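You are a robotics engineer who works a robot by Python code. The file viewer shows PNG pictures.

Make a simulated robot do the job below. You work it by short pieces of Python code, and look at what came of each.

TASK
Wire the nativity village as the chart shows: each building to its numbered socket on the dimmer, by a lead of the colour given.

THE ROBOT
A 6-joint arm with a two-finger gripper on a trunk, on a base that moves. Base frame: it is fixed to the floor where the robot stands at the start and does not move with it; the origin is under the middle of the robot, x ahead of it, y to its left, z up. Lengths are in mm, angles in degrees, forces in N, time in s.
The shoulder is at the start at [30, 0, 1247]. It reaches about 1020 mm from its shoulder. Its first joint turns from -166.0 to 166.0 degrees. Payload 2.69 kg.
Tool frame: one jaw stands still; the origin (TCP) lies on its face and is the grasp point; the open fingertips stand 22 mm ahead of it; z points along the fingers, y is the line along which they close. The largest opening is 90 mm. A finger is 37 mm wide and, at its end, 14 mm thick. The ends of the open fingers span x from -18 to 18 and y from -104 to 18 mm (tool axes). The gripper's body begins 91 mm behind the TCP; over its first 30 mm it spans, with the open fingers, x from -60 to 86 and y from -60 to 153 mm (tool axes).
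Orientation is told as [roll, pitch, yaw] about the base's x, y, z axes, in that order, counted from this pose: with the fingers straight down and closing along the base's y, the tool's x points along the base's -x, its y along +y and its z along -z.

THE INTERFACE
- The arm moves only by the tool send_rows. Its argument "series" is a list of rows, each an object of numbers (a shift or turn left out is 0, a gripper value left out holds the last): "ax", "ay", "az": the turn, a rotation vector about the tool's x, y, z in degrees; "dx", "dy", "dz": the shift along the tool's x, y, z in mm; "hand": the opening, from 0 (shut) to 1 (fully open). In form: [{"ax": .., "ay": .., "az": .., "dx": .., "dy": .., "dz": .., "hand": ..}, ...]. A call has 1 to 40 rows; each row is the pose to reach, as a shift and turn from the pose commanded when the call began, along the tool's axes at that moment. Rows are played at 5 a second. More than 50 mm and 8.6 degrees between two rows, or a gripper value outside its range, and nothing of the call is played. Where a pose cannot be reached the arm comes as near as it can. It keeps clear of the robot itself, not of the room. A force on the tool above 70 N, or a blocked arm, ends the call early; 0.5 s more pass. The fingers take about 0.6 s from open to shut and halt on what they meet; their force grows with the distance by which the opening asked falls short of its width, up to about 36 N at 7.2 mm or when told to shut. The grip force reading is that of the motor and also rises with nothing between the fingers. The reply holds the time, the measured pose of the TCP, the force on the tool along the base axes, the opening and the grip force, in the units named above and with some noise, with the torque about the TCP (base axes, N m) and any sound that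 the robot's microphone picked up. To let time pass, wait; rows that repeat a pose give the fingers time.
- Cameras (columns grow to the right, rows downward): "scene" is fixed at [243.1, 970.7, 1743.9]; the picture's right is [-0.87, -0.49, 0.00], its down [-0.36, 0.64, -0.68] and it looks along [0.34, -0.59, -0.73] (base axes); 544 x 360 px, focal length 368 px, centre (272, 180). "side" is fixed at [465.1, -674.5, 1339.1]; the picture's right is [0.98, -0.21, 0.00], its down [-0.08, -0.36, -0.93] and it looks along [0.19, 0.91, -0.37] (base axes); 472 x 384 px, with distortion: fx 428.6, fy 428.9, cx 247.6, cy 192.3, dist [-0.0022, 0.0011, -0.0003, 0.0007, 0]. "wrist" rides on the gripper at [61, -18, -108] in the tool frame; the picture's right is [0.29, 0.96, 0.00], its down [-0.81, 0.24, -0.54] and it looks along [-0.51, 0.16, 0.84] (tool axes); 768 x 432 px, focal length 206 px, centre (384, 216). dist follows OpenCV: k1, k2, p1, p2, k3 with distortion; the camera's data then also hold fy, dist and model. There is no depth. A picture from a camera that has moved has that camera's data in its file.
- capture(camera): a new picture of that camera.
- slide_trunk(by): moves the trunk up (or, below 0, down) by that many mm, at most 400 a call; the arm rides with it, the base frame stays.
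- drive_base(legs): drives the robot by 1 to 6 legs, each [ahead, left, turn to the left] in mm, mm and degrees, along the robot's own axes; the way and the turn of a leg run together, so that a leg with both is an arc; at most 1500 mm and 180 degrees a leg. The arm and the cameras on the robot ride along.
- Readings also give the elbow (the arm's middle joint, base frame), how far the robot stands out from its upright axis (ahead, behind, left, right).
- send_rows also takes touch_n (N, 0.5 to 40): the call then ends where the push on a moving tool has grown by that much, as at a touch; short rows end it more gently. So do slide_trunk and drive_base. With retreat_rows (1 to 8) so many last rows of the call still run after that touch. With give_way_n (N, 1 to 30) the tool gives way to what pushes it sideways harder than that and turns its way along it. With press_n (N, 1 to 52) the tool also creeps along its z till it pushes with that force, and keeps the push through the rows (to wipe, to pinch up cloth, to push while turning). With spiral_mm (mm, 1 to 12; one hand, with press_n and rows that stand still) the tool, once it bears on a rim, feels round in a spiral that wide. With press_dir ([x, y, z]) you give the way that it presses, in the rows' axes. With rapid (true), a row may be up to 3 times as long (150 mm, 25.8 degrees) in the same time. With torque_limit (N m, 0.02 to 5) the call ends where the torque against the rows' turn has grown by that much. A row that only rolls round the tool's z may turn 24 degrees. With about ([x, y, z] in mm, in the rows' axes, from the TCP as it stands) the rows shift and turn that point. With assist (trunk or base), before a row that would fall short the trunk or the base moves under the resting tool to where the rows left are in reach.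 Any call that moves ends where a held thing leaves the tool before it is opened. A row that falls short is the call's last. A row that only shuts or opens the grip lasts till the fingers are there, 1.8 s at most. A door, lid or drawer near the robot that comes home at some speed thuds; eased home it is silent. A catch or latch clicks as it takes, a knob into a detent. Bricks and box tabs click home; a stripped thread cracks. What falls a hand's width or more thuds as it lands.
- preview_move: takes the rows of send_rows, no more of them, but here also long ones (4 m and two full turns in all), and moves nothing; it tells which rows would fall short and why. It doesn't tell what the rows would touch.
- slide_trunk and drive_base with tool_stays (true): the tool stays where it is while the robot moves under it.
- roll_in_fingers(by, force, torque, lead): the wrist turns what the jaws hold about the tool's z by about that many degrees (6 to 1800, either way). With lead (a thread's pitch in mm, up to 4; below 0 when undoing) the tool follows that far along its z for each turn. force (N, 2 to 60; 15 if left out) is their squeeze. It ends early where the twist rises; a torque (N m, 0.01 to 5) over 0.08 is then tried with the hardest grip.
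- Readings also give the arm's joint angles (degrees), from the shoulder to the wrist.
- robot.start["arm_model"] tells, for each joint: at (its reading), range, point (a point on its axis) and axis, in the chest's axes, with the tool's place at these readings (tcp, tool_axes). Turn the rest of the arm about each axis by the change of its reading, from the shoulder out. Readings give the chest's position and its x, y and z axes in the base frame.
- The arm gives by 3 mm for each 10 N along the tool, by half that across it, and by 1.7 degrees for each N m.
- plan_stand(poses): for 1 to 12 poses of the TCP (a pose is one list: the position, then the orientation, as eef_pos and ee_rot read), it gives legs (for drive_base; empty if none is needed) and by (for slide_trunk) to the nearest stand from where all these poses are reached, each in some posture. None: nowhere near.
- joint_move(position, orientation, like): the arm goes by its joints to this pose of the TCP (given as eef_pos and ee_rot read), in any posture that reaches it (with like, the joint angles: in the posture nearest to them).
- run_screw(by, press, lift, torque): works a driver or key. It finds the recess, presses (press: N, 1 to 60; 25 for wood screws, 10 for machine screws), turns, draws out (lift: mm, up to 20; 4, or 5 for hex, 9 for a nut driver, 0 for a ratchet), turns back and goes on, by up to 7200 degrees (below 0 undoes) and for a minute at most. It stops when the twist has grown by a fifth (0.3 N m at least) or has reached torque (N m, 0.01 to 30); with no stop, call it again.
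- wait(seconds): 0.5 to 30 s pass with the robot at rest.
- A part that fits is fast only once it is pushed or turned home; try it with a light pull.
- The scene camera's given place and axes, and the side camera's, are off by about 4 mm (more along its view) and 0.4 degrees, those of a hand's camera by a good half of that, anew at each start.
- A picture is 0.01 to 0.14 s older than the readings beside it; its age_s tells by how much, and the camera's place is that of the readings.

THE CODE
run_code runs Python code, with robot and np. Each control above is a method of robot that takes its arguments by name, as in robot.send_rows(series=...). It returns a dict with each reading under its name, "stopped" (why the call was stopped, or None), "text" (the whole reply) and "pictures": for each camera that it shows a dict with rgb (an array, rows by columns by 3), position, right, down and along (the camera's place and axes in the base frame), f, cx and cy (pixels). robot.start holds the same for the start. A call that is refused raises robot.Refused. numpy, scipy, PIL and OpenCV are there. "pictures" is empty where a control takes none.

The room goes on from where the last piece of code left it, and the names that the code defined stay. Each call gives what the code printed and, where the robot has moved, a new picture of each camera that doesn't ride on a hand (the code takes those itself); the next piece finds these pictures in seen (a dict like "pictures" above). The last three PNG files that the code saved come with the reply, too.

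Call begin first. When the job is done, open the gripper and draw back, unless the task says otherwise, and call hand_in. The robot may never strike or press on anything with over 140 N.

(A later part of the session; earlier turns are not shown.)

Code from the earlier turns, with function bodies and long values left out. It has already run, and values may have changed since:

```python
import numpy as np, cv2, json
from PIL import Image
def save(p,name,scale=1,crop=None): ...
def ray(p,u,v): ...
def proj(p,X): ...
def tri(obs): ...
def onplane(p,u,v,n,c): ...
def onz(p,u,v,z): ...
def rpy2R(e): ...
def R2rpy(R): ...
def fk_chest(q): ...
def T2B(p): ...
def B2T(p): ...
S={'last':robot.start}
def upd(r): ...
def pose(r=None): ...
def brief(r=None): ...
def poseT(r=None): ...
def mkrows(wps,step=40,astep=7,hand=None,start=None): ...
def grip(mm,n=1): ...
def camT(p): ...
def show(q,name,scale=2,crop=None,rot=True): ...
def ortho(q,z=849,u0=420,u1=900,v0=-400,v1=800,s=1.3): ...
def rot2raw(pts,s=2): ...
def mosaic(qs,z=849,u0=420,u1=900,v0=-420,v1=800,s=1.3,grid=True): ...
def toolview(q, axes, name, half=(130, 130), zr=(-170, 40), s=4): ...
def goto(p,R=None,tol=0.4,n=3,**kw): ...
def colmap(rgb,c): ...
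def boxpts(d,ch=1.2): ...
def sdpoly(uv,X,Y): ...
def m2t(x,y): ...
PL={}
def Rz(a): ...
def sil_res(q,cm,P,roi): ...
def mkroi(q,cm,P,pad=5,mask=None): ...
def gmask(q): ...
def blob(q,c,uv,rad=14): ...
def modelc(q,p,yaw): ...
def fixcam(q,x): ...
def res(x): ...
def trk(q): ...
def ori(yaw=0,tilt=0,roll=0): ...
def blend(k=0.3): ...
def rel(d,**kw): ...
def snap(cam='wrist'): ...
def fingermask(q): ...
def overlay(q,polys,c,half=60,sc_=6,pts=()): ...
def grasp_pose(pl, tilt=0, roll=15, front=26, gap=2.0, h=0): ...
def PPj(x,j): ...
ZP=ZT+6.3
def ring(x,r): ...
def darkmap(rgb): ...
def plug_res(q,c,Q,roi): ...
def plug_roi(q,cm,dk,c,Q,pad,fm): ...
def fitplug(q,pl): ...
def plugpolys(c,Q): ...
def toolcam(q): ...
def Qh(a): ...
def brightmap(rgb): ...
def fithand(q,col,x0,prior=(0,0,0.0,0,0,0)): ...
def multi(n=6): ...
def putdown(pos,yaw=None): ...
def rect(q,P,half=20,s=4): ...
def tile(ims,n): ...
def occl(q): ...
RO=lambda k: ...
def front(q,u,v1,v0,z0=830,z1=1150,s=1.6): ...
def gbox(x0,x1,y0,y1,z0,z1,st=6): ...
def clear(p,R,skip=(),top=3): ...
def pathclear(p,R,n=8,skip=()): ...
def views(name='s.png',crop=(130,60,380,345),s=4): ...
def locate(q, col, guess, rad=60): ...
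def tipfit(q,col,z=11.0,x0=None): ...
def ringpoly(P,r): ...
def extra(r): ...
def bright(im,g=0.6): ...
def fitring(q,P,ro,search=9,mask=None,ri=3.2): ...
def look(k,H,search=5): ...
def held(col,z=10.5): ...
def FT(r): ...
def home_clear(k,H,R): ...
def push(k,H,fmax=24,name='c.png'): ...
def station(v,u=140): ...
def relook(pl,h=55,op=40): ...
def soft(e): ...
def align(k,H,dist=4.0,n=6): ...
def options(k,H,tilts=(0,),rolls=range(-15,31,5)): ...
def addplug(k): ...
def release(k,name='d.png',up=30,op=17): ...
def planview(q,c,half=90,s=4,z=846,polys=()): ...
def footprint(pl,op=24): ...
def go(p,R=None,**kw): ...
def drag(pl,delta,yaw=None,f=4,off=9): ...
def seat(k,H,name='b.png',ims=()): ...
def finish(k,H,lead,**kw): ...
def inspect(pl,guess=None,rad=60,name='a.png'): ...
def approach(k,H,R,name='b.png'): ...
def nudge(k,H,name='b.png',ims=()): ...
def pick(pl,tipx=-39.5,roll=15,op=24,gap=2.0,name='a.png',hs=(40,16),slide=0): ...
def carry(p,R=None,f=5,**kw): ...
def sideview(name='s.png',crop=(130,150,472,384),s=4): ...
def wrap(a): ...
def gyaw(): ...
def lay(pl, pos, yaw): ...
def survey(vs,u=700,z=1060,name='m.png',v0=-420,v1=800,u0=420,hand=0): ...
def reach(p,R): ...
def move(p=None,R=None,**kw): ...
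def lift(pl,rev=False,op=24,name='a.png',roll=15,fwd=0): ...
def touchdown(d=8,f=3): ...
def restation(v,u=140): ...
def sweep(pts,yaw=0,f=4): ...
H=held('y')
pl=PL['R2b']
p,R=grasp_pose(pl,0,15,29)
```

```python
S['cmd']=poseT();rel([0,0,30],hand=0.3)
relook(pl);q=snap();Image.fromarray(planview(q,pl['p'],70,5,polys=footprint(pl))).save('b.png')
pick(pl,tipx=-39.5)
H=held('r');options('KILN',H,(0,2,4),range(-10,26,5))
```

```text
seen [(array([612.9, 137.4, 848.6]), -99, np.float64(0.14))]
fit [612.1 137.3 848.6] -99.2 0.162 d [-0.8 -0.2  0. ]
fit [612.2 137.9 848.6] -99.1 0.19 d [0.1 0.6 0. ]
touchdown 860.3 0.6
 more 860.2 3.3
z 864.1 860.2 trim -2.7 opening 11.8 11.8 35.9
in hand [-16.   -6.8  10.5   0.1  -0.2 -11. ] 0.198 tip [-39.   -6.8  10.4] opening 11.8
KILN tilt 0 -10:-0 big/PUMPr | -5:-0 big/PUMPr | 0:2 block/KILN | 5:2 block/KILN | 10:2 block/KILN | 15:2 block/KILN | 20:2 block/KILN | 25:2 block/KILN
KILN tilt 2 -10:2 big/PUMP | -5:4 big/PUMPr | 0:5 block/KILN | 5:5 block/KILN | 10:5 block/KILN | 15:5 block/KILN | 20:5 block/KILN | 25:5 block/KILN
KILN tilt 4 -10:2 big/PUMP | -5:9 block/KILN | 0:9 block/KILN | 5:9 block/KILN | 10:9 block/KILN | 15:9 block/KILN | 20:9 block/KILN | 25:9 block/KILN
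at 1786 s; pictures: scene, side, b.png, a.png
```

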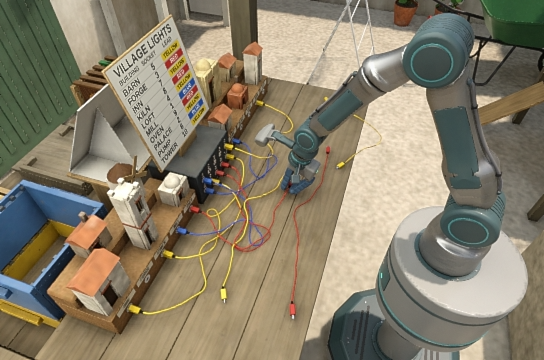

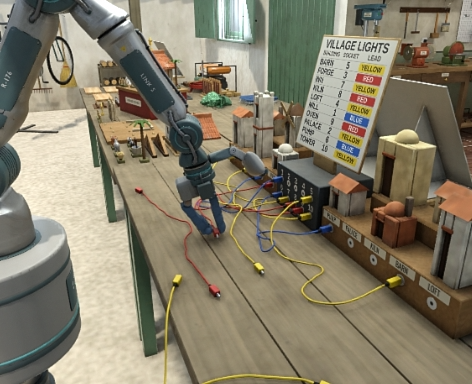

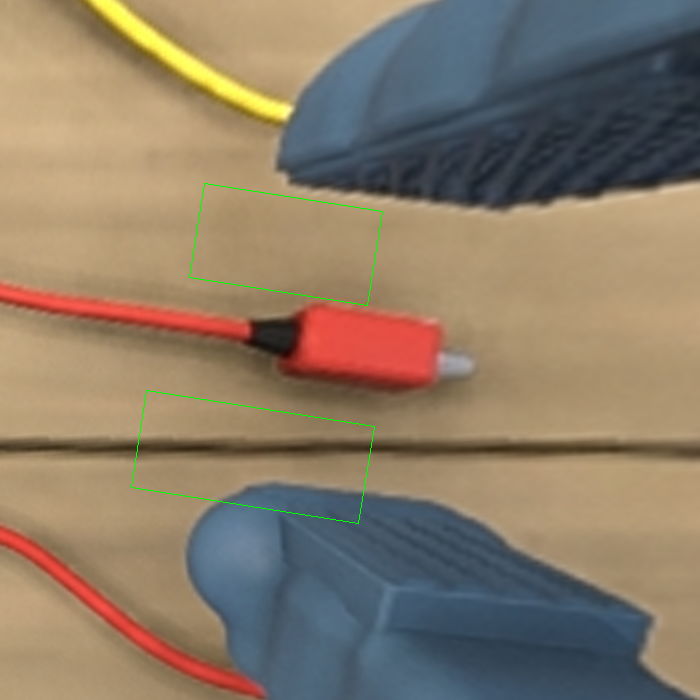

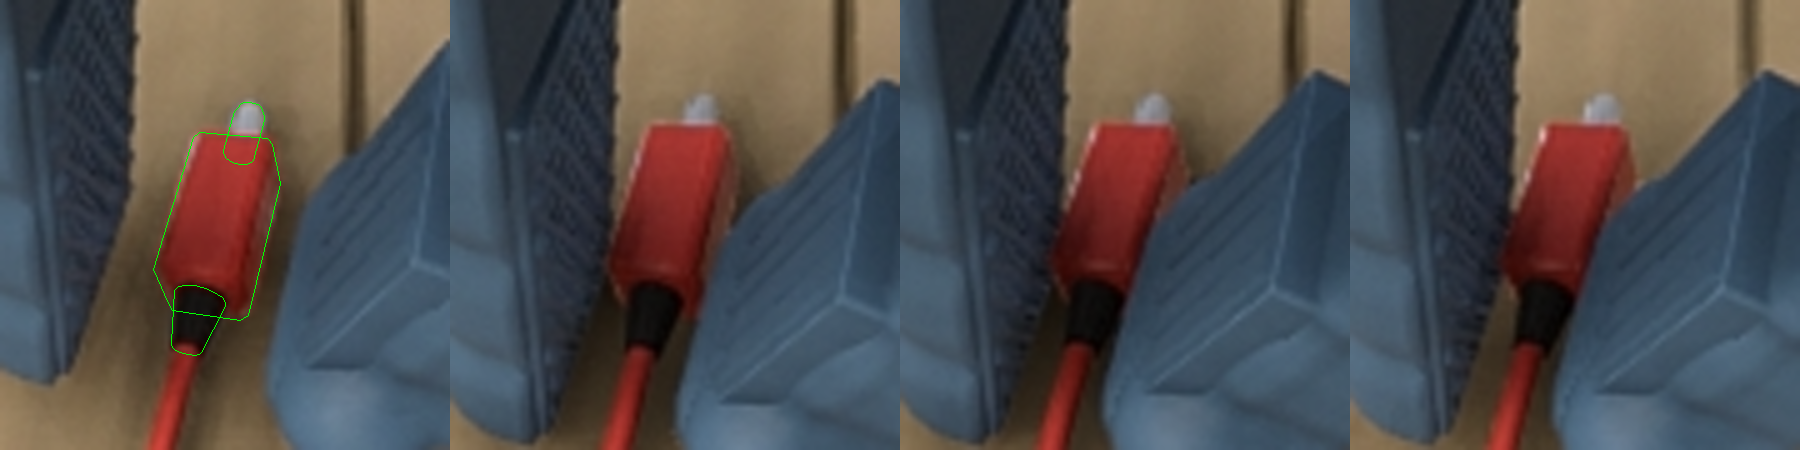

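```python
carry([590,200,990],ori(-95,0,8),f=3);carry([670,190,1090],ori(-90,0,5),f=3);views('s.png',(170,130,360,340),5)
carry([690,20,1090],ori(-80,0,5),f=3);views('s2.png',(170,130,360,340),5);brief()
```

```text
t 1805.8 T [ 690.3   21.  1089.5] rpyT [  4.9  -0.2 -79.7] F [-0.1  0.5  0.2] open 11.8 35.2 q [24.6 24.6  0.  82.3  2.8 68.8 55.2] stop None
at 1806 s; pictures: scene, side, s.png, s2.png
```

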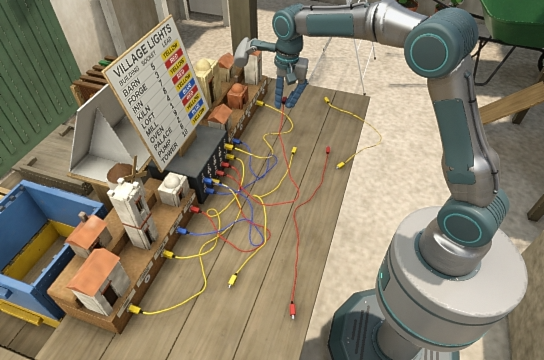

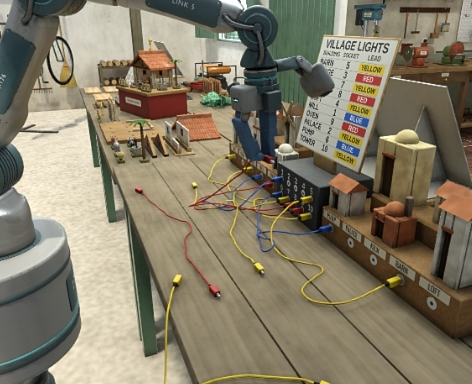

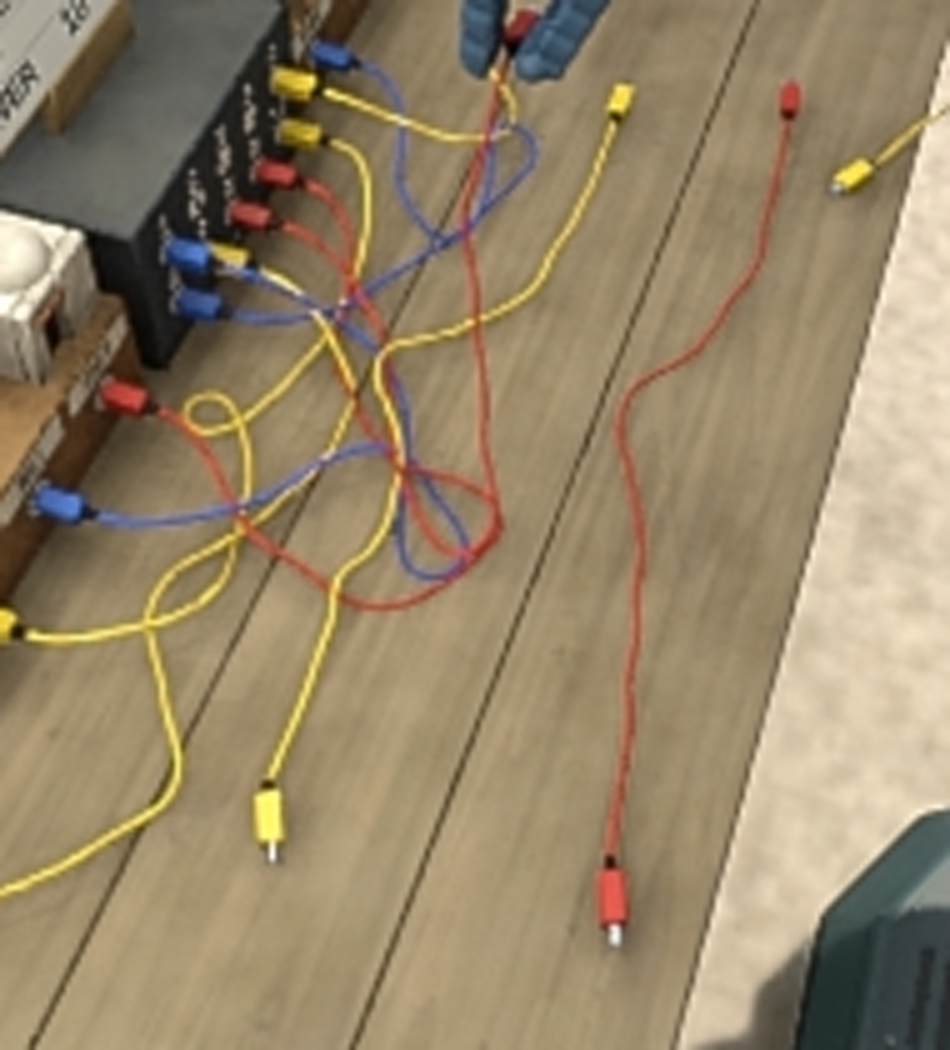

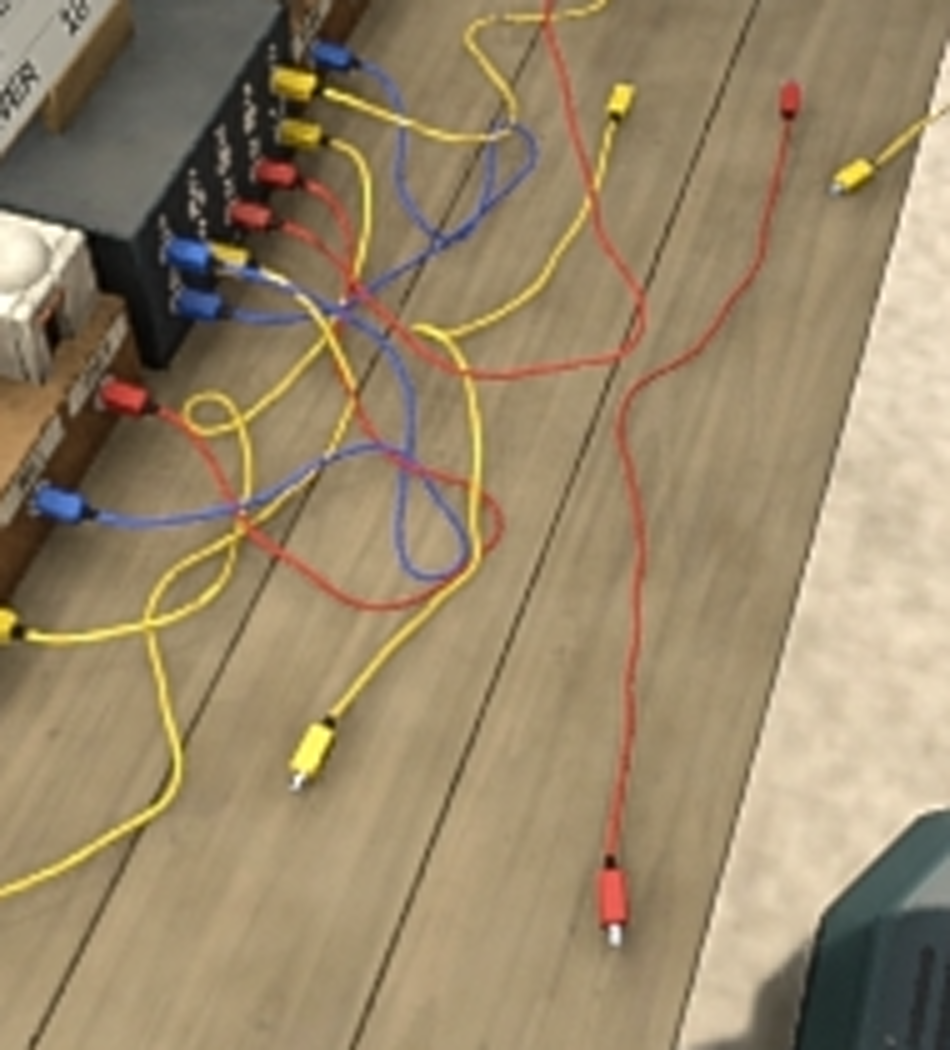

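```python
views('s.png',(235,170,295,230),16)
qs=robot.capture(camera='side')['pictures']['side']['rgb'];Image.fromarray(qs[180:260,190:300]).resize((1320,960),Image.LANCZOS).save('s2.png')
```

```text
at 1806 s; pictures: s.png, s2.png
```

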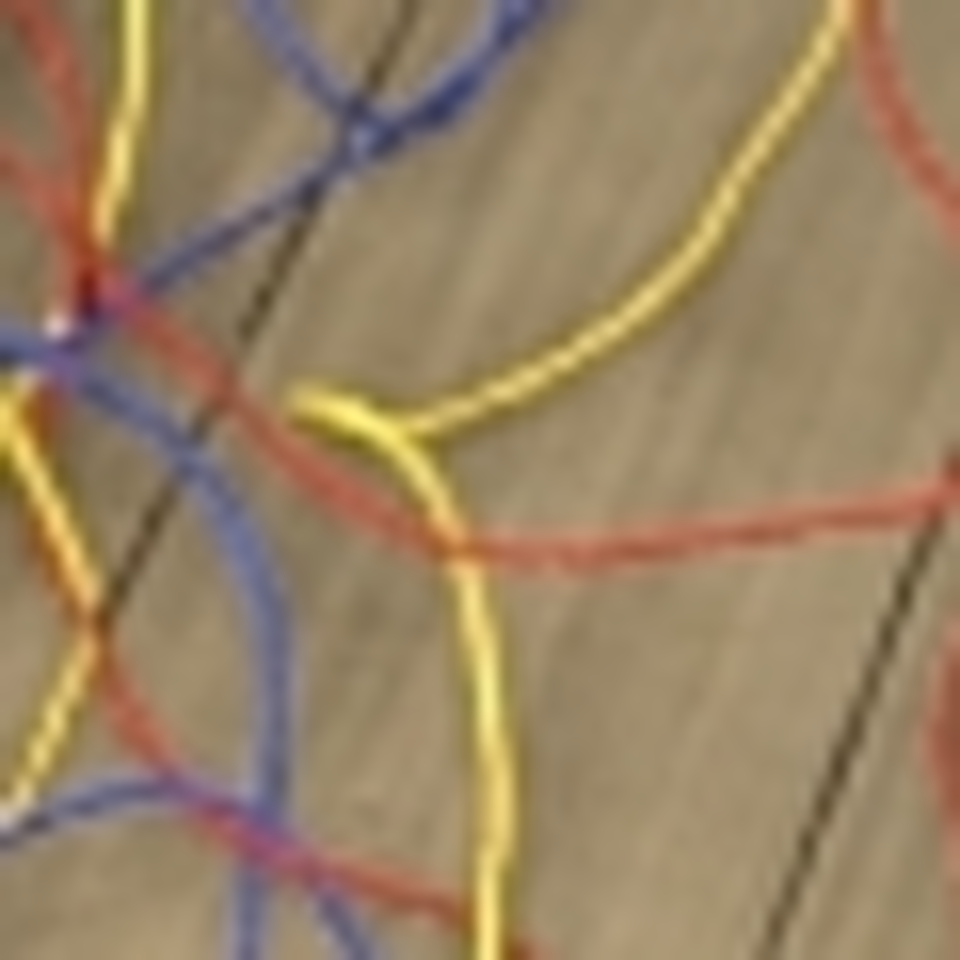

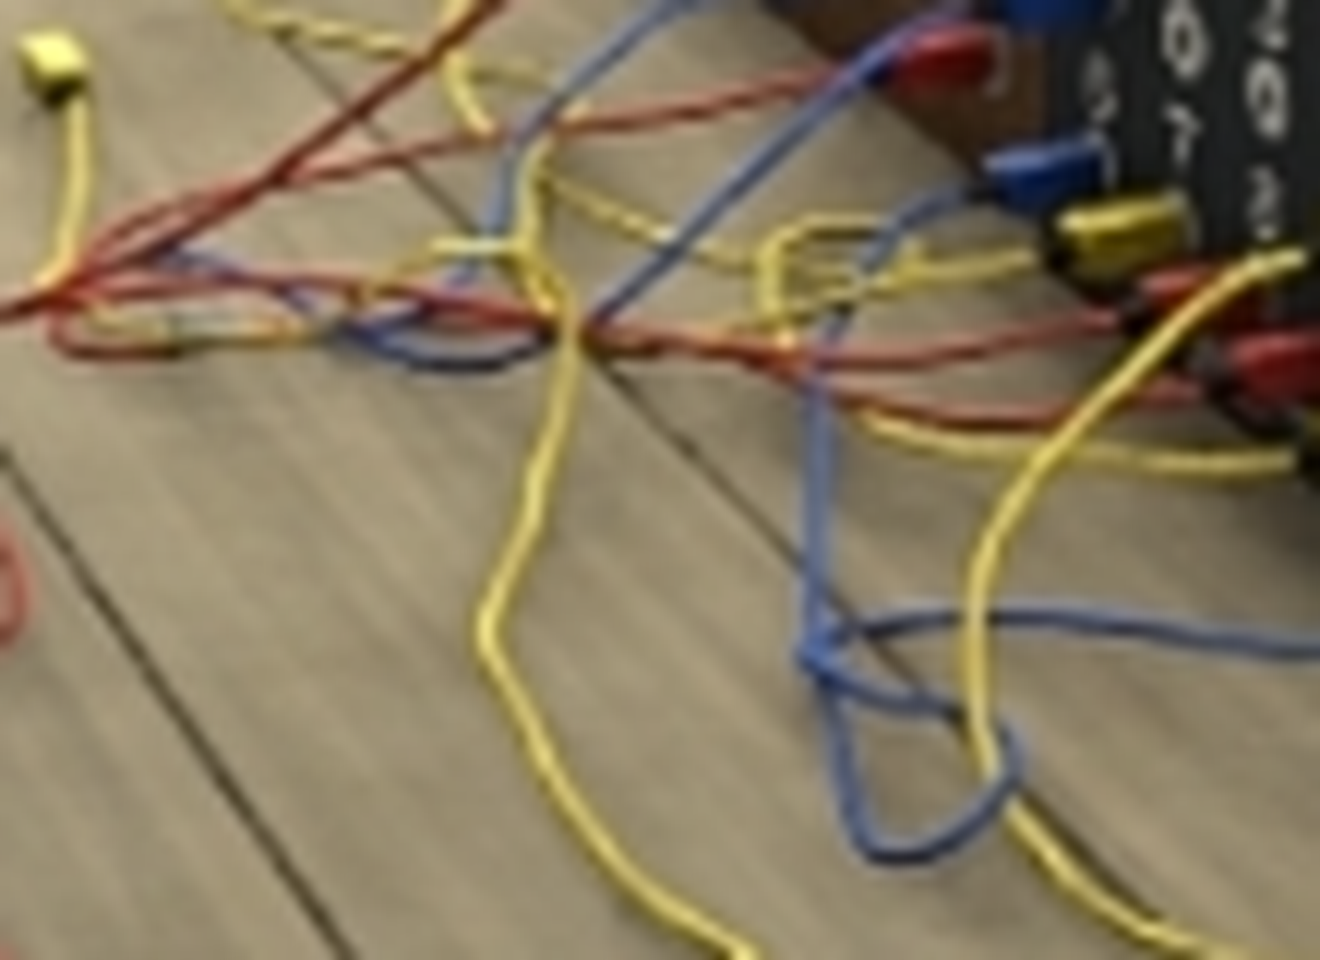

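```python
restation(60,140)
carry([710,-40,1200],ori(-70,0,5),f=3);carry([715,-150,1180],ori(-60,0,5),f=3);views('s.png',(190,80,380,290),5);sideview('s2.png');brief()
```

```text
base [141.5  57.7   0. ] 11.9 None
t 1810.5 T [ 690.1   20.  1090.3] rpyT [  4.9  -0.1 -80. ] F [-0.2  0.5  0.2] open 11.8 36.0 q [ 5.8 13.8  0.  98.2  1.2 63.1 74.5] stop None
t 1821.3 T [ 715.  -151.9 1177.9] rpyT [  5.    0.  -59.8] F [ 0.8  0.  -0.6] open 11.8 36.0 q [23.6 22.2  0.  72.3  4.  82.4 36.5] stop None
at 1821 s; pictures: scene, side, s.png, s2.png
```

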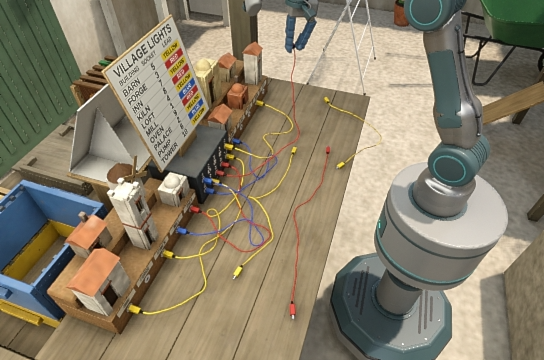

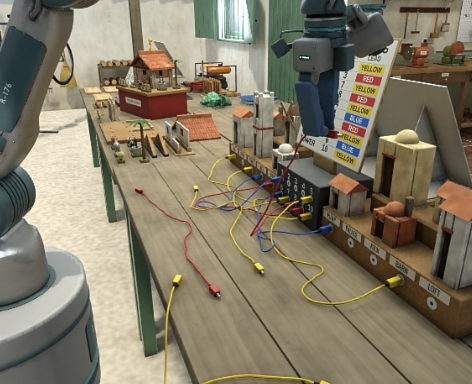

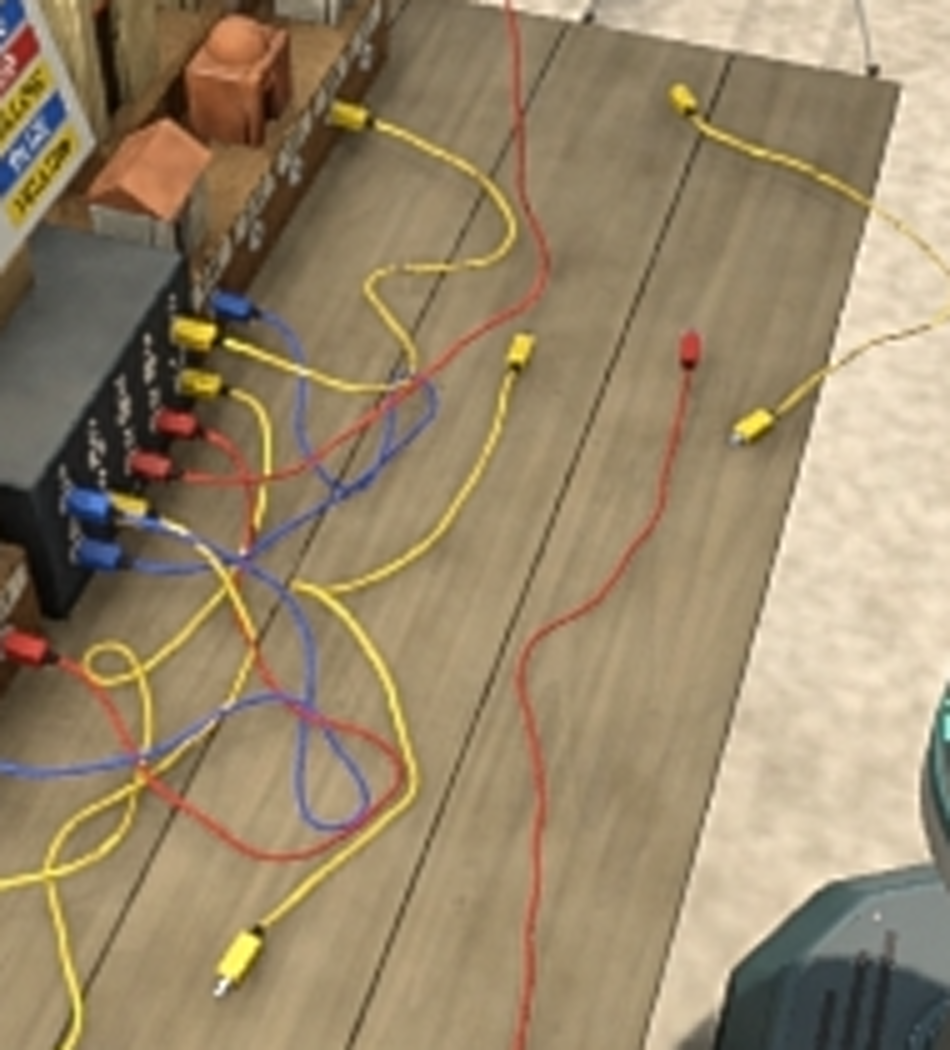

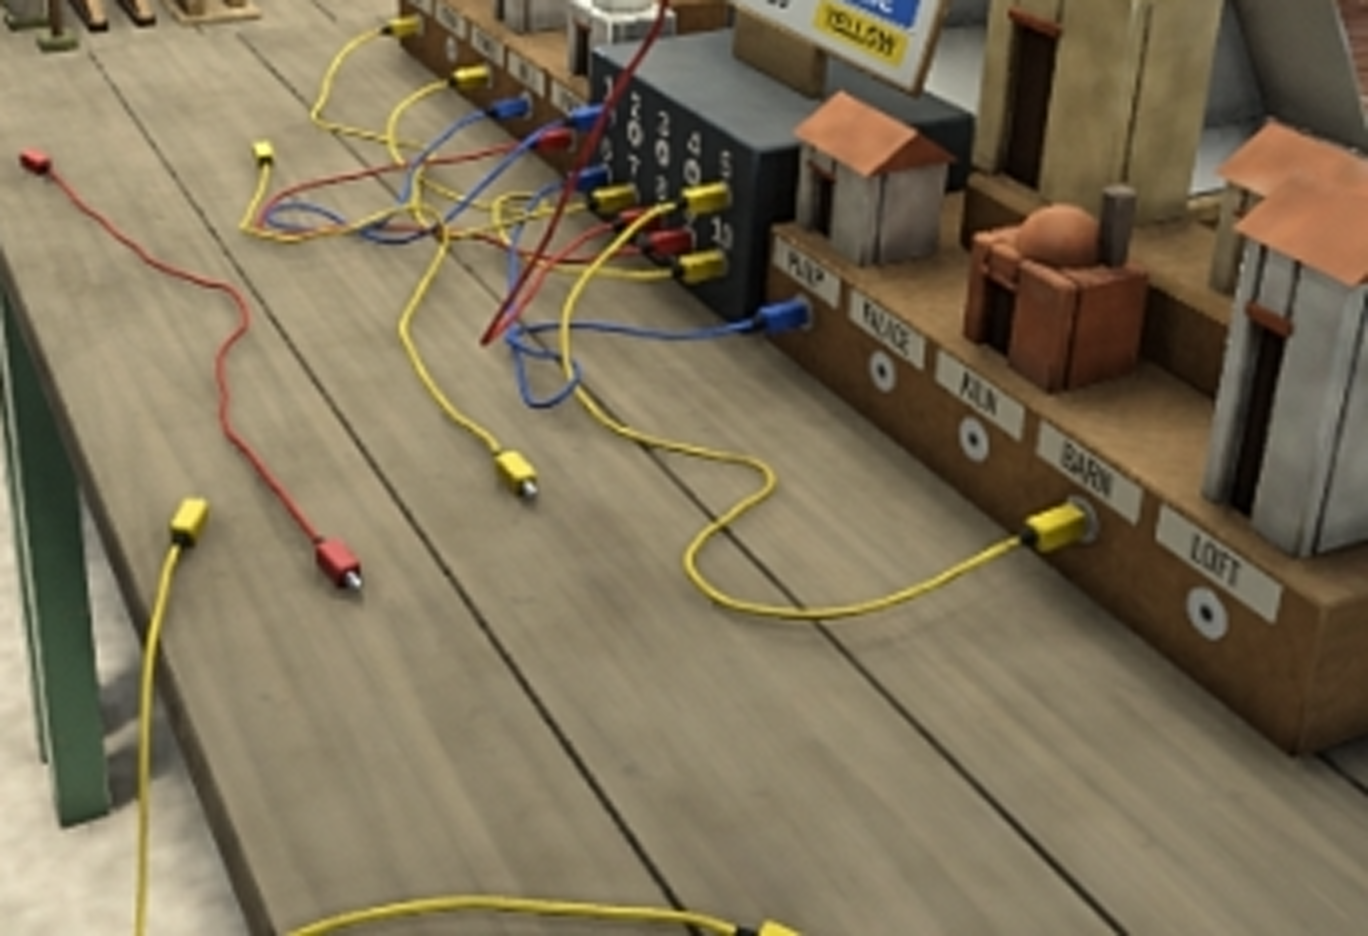

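```python
carry([760,-230,1060],ori(-40,0,5),f=3);carry([765,-270,960],ori(-20,0,8),f=3);R=ori(0,3,10);carry([762,-138,915],R,f=3)
H=held('r');views('s.png',(190,80,380,290),5);approach('KILN',H,R)
```

```text
in hand [-16.6  -6.6  10.5  -0.    1.8 -11.5] 0.144 tip [-39.5  -6.6  11.2] opening 11.7
clear at home [(7.2, 'block', 'KILN'), (18.2, 'block', 'KILNd')]
ring (array([ 865.7, -140. ,  878.4]), np.float64(0.9554504432600018), np.float64(0.9611691022964509)) d [13.2  0.  -2.5]
 align [4.8 1.  0.6] 0.92
 align [5.4 0.3 0.7] 0.93
at touch [ 1.1 -0.  -1.4] -0.1 0.89 [-0.5  1.8  0.6] 11.7
at 1844 s; pictures: scene, side, s.png, b.png
```

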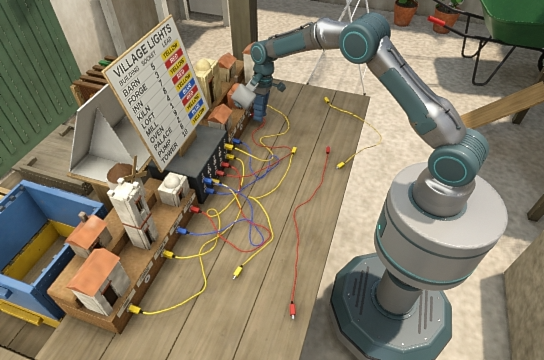

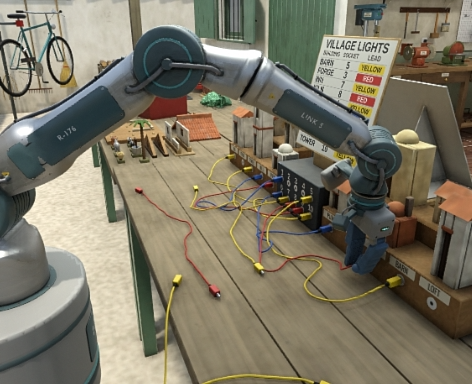

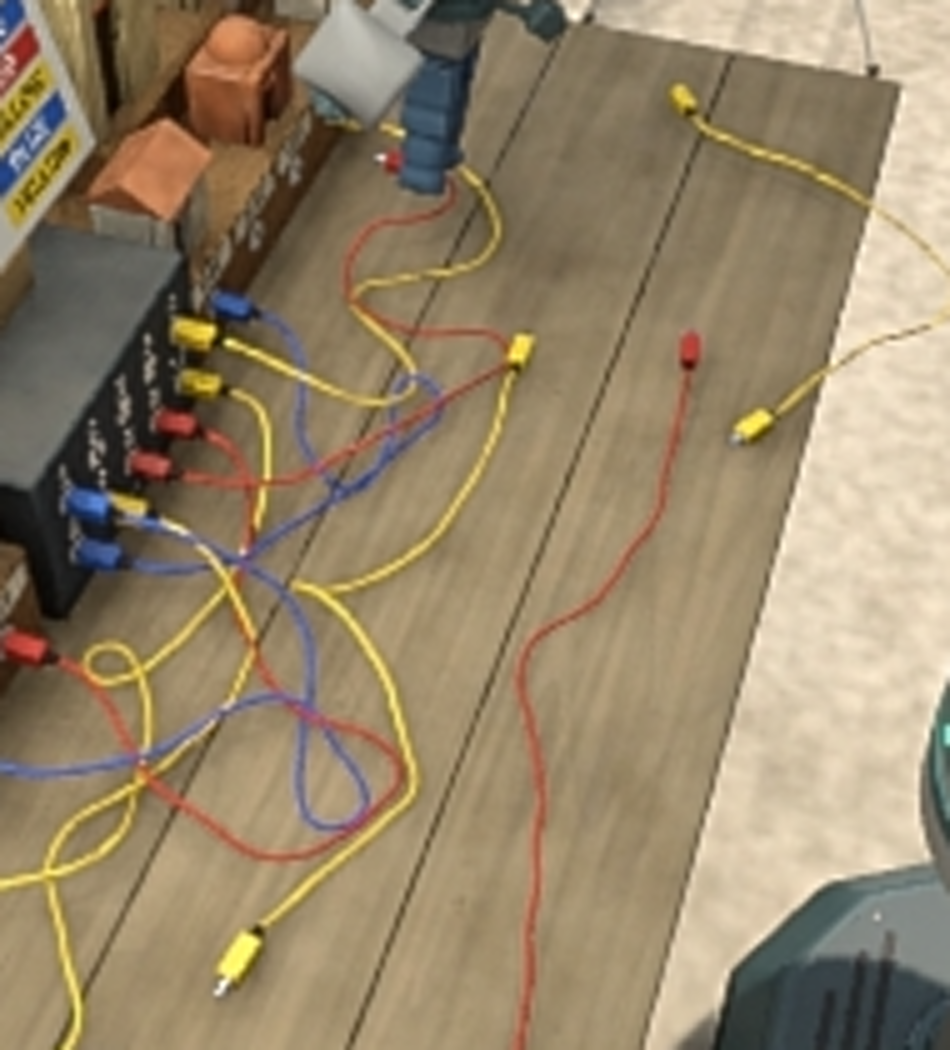

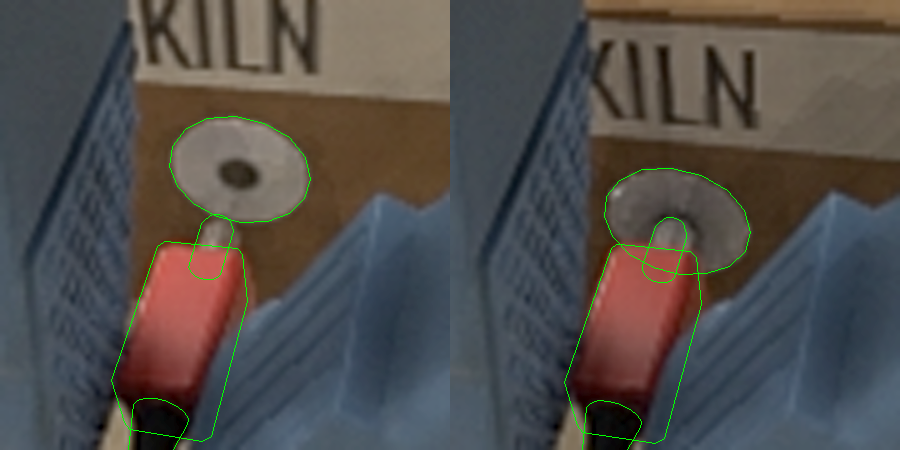

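```python
if finish('KILN',H,'R2b'):
    rel([-50,0,50])
    survey([(680,-80),(680,200),(680,420)],z=1060,v0=-350,v1=650)
```

```text
push -0.5:1/2/-1 1.2:2/1/2 1.7:4/2/1 2.2:5/2/0 3.4:8/2/3 4.2:10/2/2 4.5:10/1/1 7.3:8/1/0 ['heard: snap'] 8.2:8/0/2 8.2:11/1/2 8.3:17/2/4 op 11.7 snapped True
pull [ 3.  -0.8 -1.7] depth 8.2 []
KILN done
at 1863 s; pictures: scene, side, c.png, d.png, m.png
```

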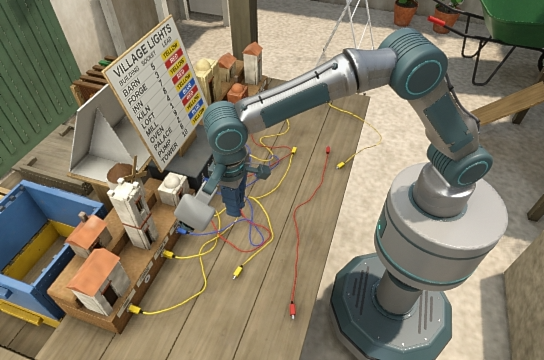

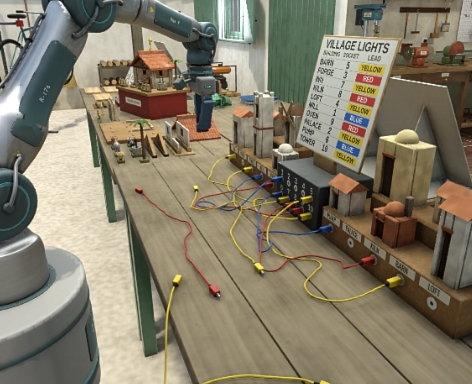

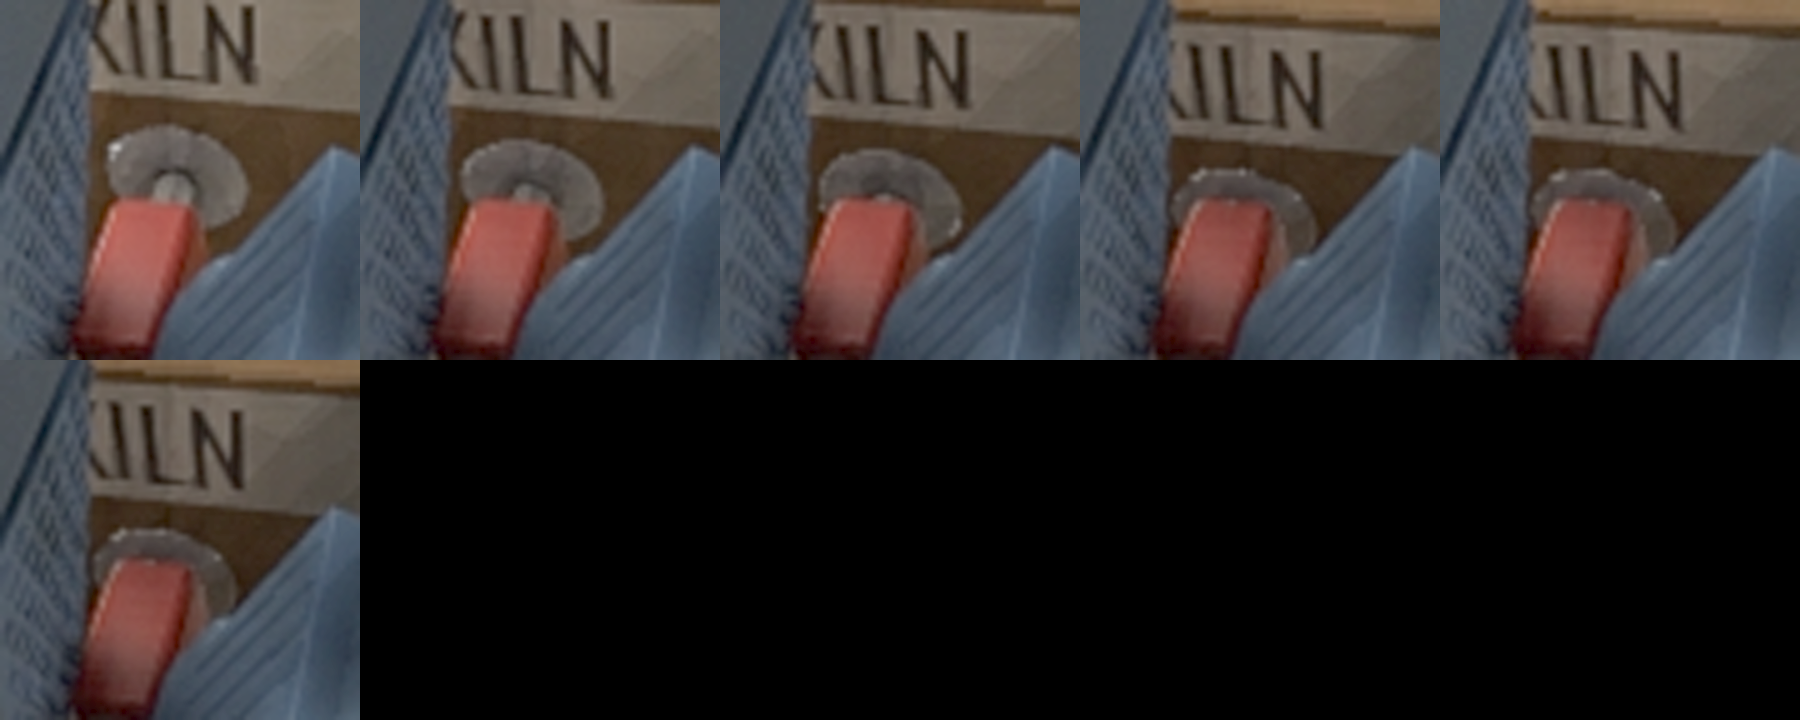

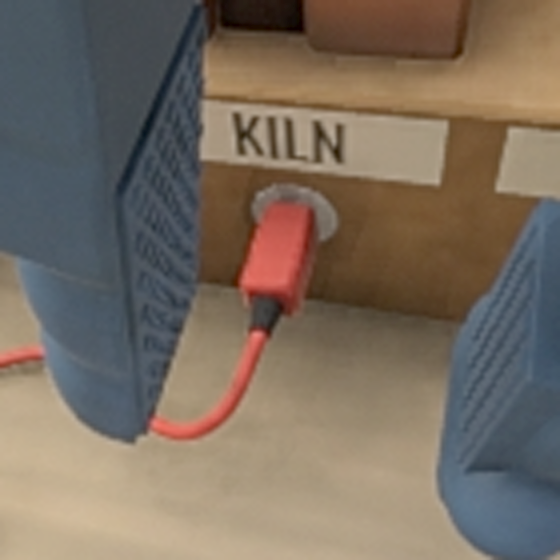

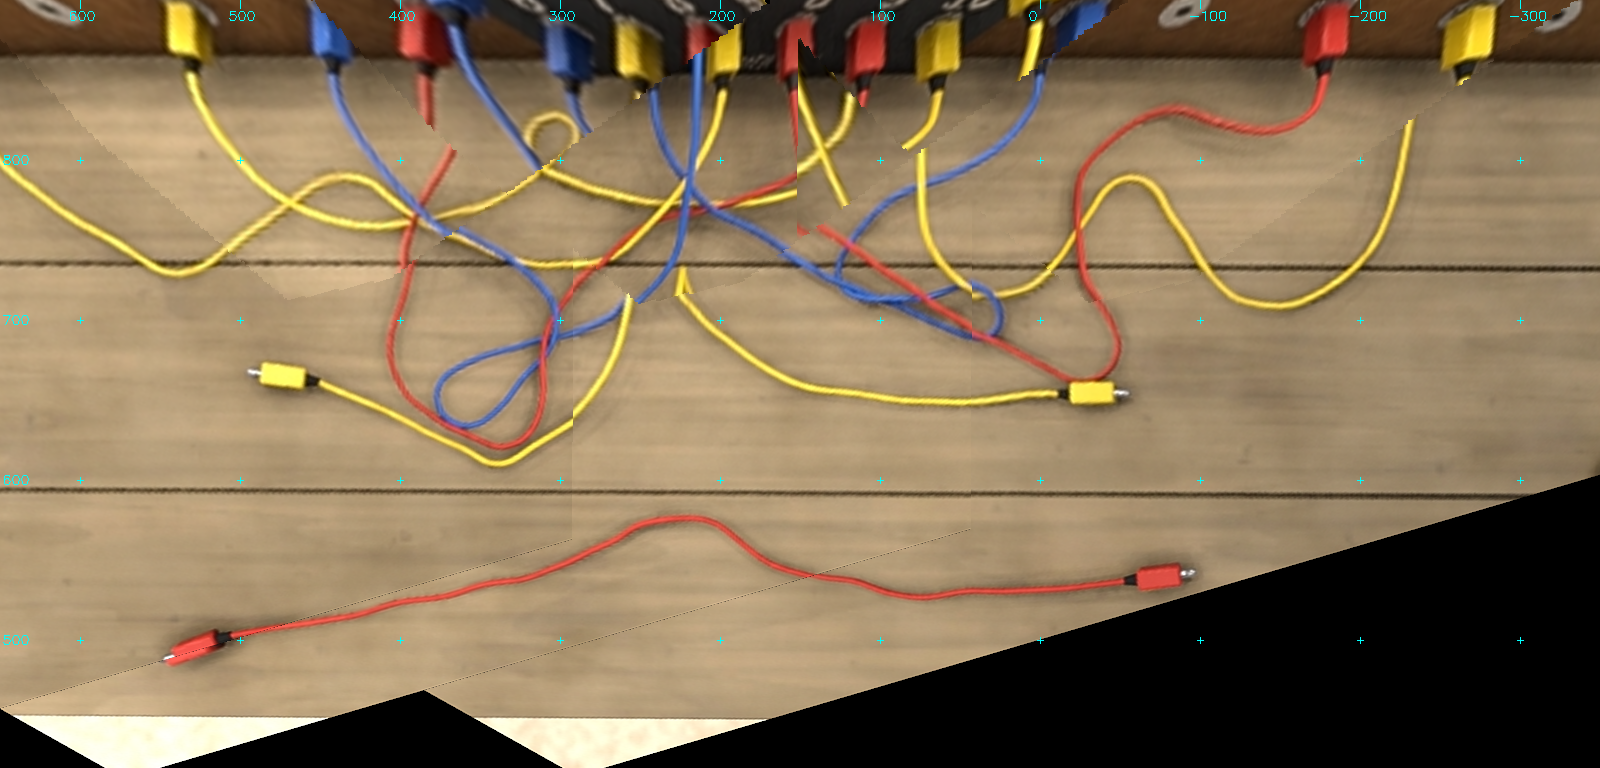

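```python
PL['Y2a'].update(p=np.array([665,473,ZP]),yaw=85);PL['R3a'].update(p=np.array([540,-74,ZP]),yaw=-86);PL['R3b'].update(p=np.array([495,530,ZP]),yaw=110)
pl=PL['Y2b'];inspect(pl,[654,-32],20,name='a.png')
drag(pl,[-48,-12]);pl['p']=pl['p']+[9,2,0]
inspect(pl,None,30,name='b.png')
```

```text
seen [(array([653.7, -33.1, 848.6]), -90, np.float64(0.22))]
clear [(92.5, 'big', 'PUMP'), (106.2, 'big', 'platR')]
touch z 875.2
t 1874.4 T [604.5 -53.4 874.2] rpyT [ 0.1 -0.3  0.6] F [1.9 0.  2.8] open 8.7 0.0 q [ 15.5  24.2   0.  121.5   0.4  34.  -15.8] stop None
seen [(array([612.1, -43.2, 848.6]), -97, np.float64(0.22))]
clear [(137.1, 'big', 'PUMP'), (140.1, 'big', 'platR')]
at 1876 s; pictures: scene, side, a.png, b.png
```

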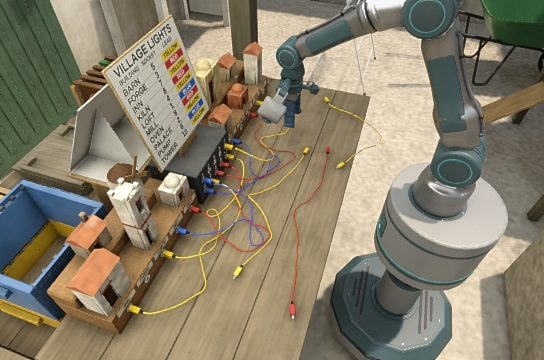

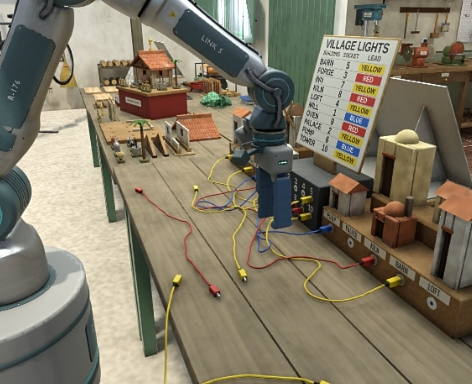

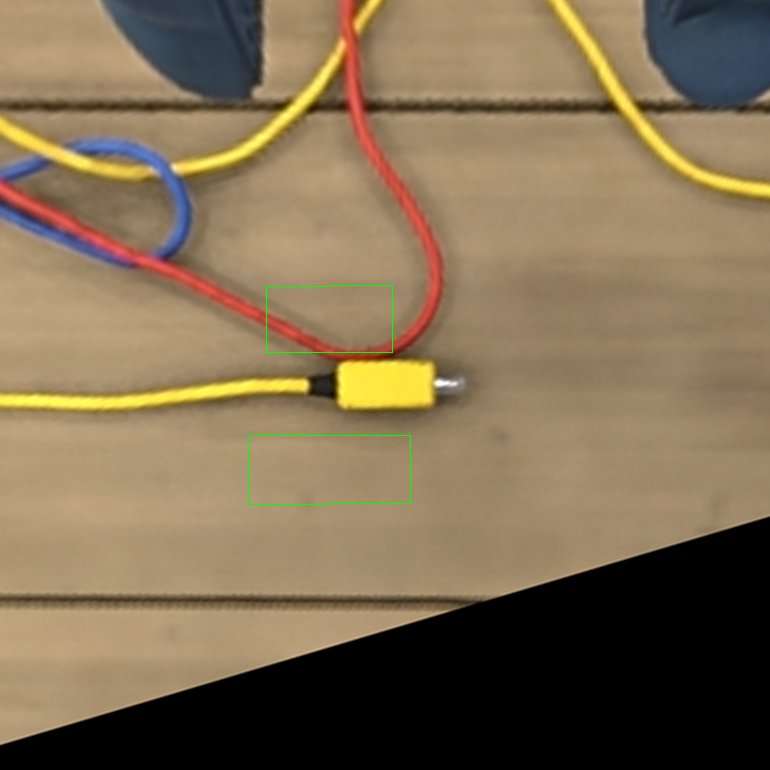

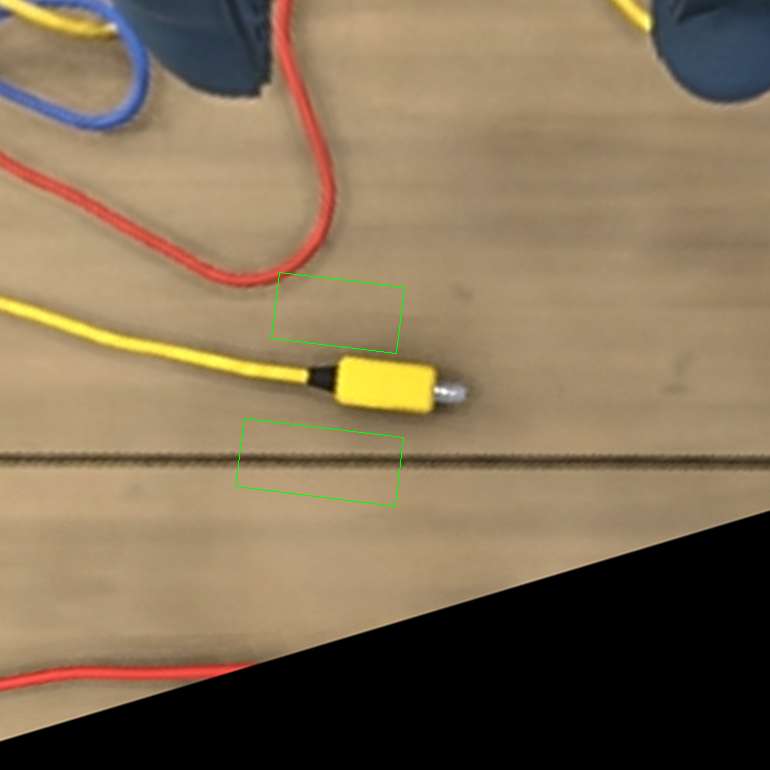

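```python
restation(60,90)
p,R=grasp_pose(pl,0,15,29);go(p+[0,0,90],R,hand=24/90)
pick(pl,tipx=-39.5)
H=held('y');options('PALACE',H,(0,2,4),range(-10,26,5))
```

```text
base [90.9 60.9  0. ] 11.8 None
t 1877.9 T [675.4 -28.6 981. ] rpyT [0.  0.2 0.1] F [ 0.4 -0.4 -0.4] open 54.0 0.1 q [10.  27.6  0.  94.7 -0.1 57.7 -9.3] stop None
fit [614.8 -41.9 848.6] -97.4 0.18 d [2.8 1.3 0. ]
fit [615.4 -41.4 848.6] -98.0 0.207 d [0.6 0.4 0. ]
touchdown 860.7 0.4
 more 860.7 1.3
 more 860.7 3.7
z 865.1 860.7 trim -0.6 opening 12.1 12.1 35.7
in hand [-17.3  -7.5  10.5  -2.5  -0.  -11.7] 0.178 tip [-40.3  -8.5  10.5] opening 12.1
PALACE tilt 0 -10:-4 big/dimmer | -5:1 big/PUMPr | 0:10 big/PUMPr | 5:17 big/PUMPr | 10:17 block/KILN | 15:8 block/KILN | 20:3 block/KILN | 25:3 block/KILN
PALACE tilt 2 -10:-2 big/dimmer | -5:6 big/PUMPr | 0:12 big/PUMPr | 5:20 big/PUMPr | 10:18 block/KILN | 15:10 block/KILN | 20:7 block/KILN | 25:7 block/KILN
PALACE tilt 4 -10:-0 big/dimmer | -5:10 block/PUMP | 0:15 big/PUMPr | 5:23 big/PUMPr | 10:20 block/KILN | 15:13 block/KILN | 20:10 block/KILN | 25:10 block/KILN
at 1894 s; pictures: scene, side, a.png
```

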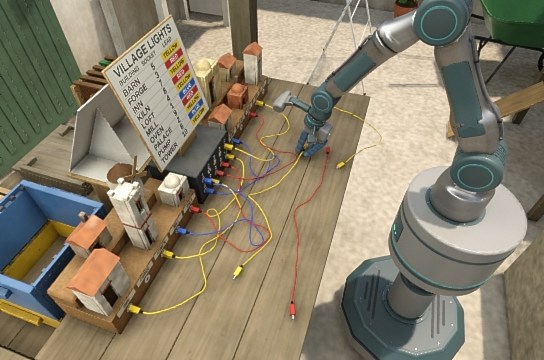

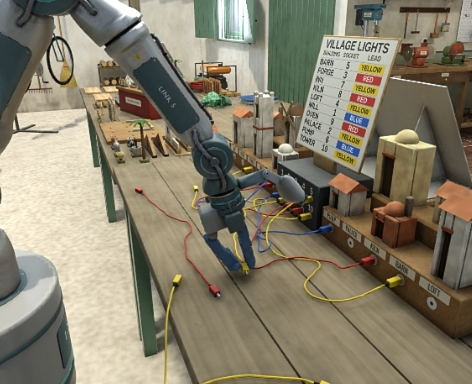

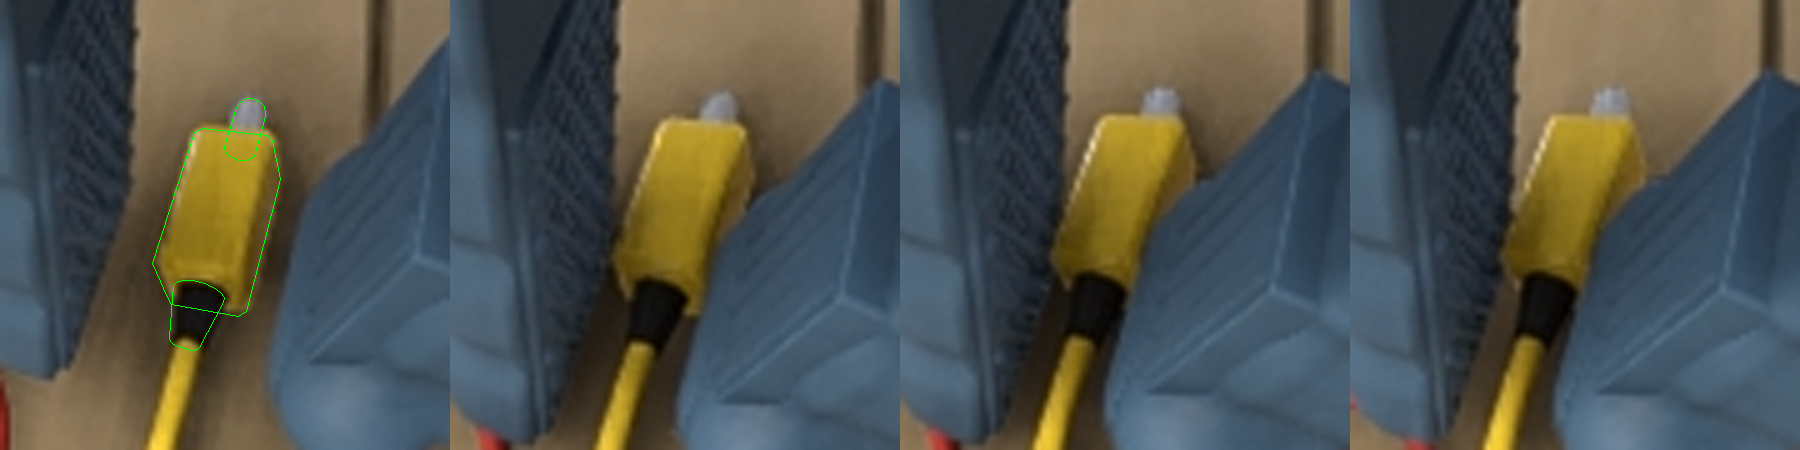

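```python
carry([630,-10,960],ori(-80,0,12),f=3);restation(60,140)
R=ori(1.5,1,8);carry([720,-20,965],ori(-20,0,8),f=3);carry([762,-55,920],R,f=3)
H=held('y');approach('PALACE',H,R);views('s.png',(190,100,380,310),5)
```

```text
base [137.1  57.9   0. ] 12.4 None
t 1900.1 T [629.6 -10.1 962.8] rpyT [ 11.9  -0.1 -80.1] F [-1.1 -0.2  0.1] open 12.1 35.8 q [ 11.7  12.3   0.  122.9   7.4  33.7  63.4] stop None
in hand [-18.6  -7.4  10.5  -0.9  -1.6 -13.4] 0.141 tip [-41.6  -7.8   9.9] opening 12.1
clear at home [(20.3, 'block', 'KILN'), (22.9, 'motor', 'KILN')]
ring (array([865.7, -60.9, 879.6]), np.float64(0.9404507588652411), np.float64(0.9665970772442589)) d [12.2  0.7 -1.1]
 align [ 6.9  0.3 -1.4] 0.94
 align [ 4.5 -0.1  1.1] 0.93
 align [ 4.3 -0.3  0.5] 0.92
at touch [-2.1 -0.2  0. ] -2.6 0.91 [-3.7  1.4  1.7] 12.1
at 1913 s; pictures: scene, side, b.png, s.png
```

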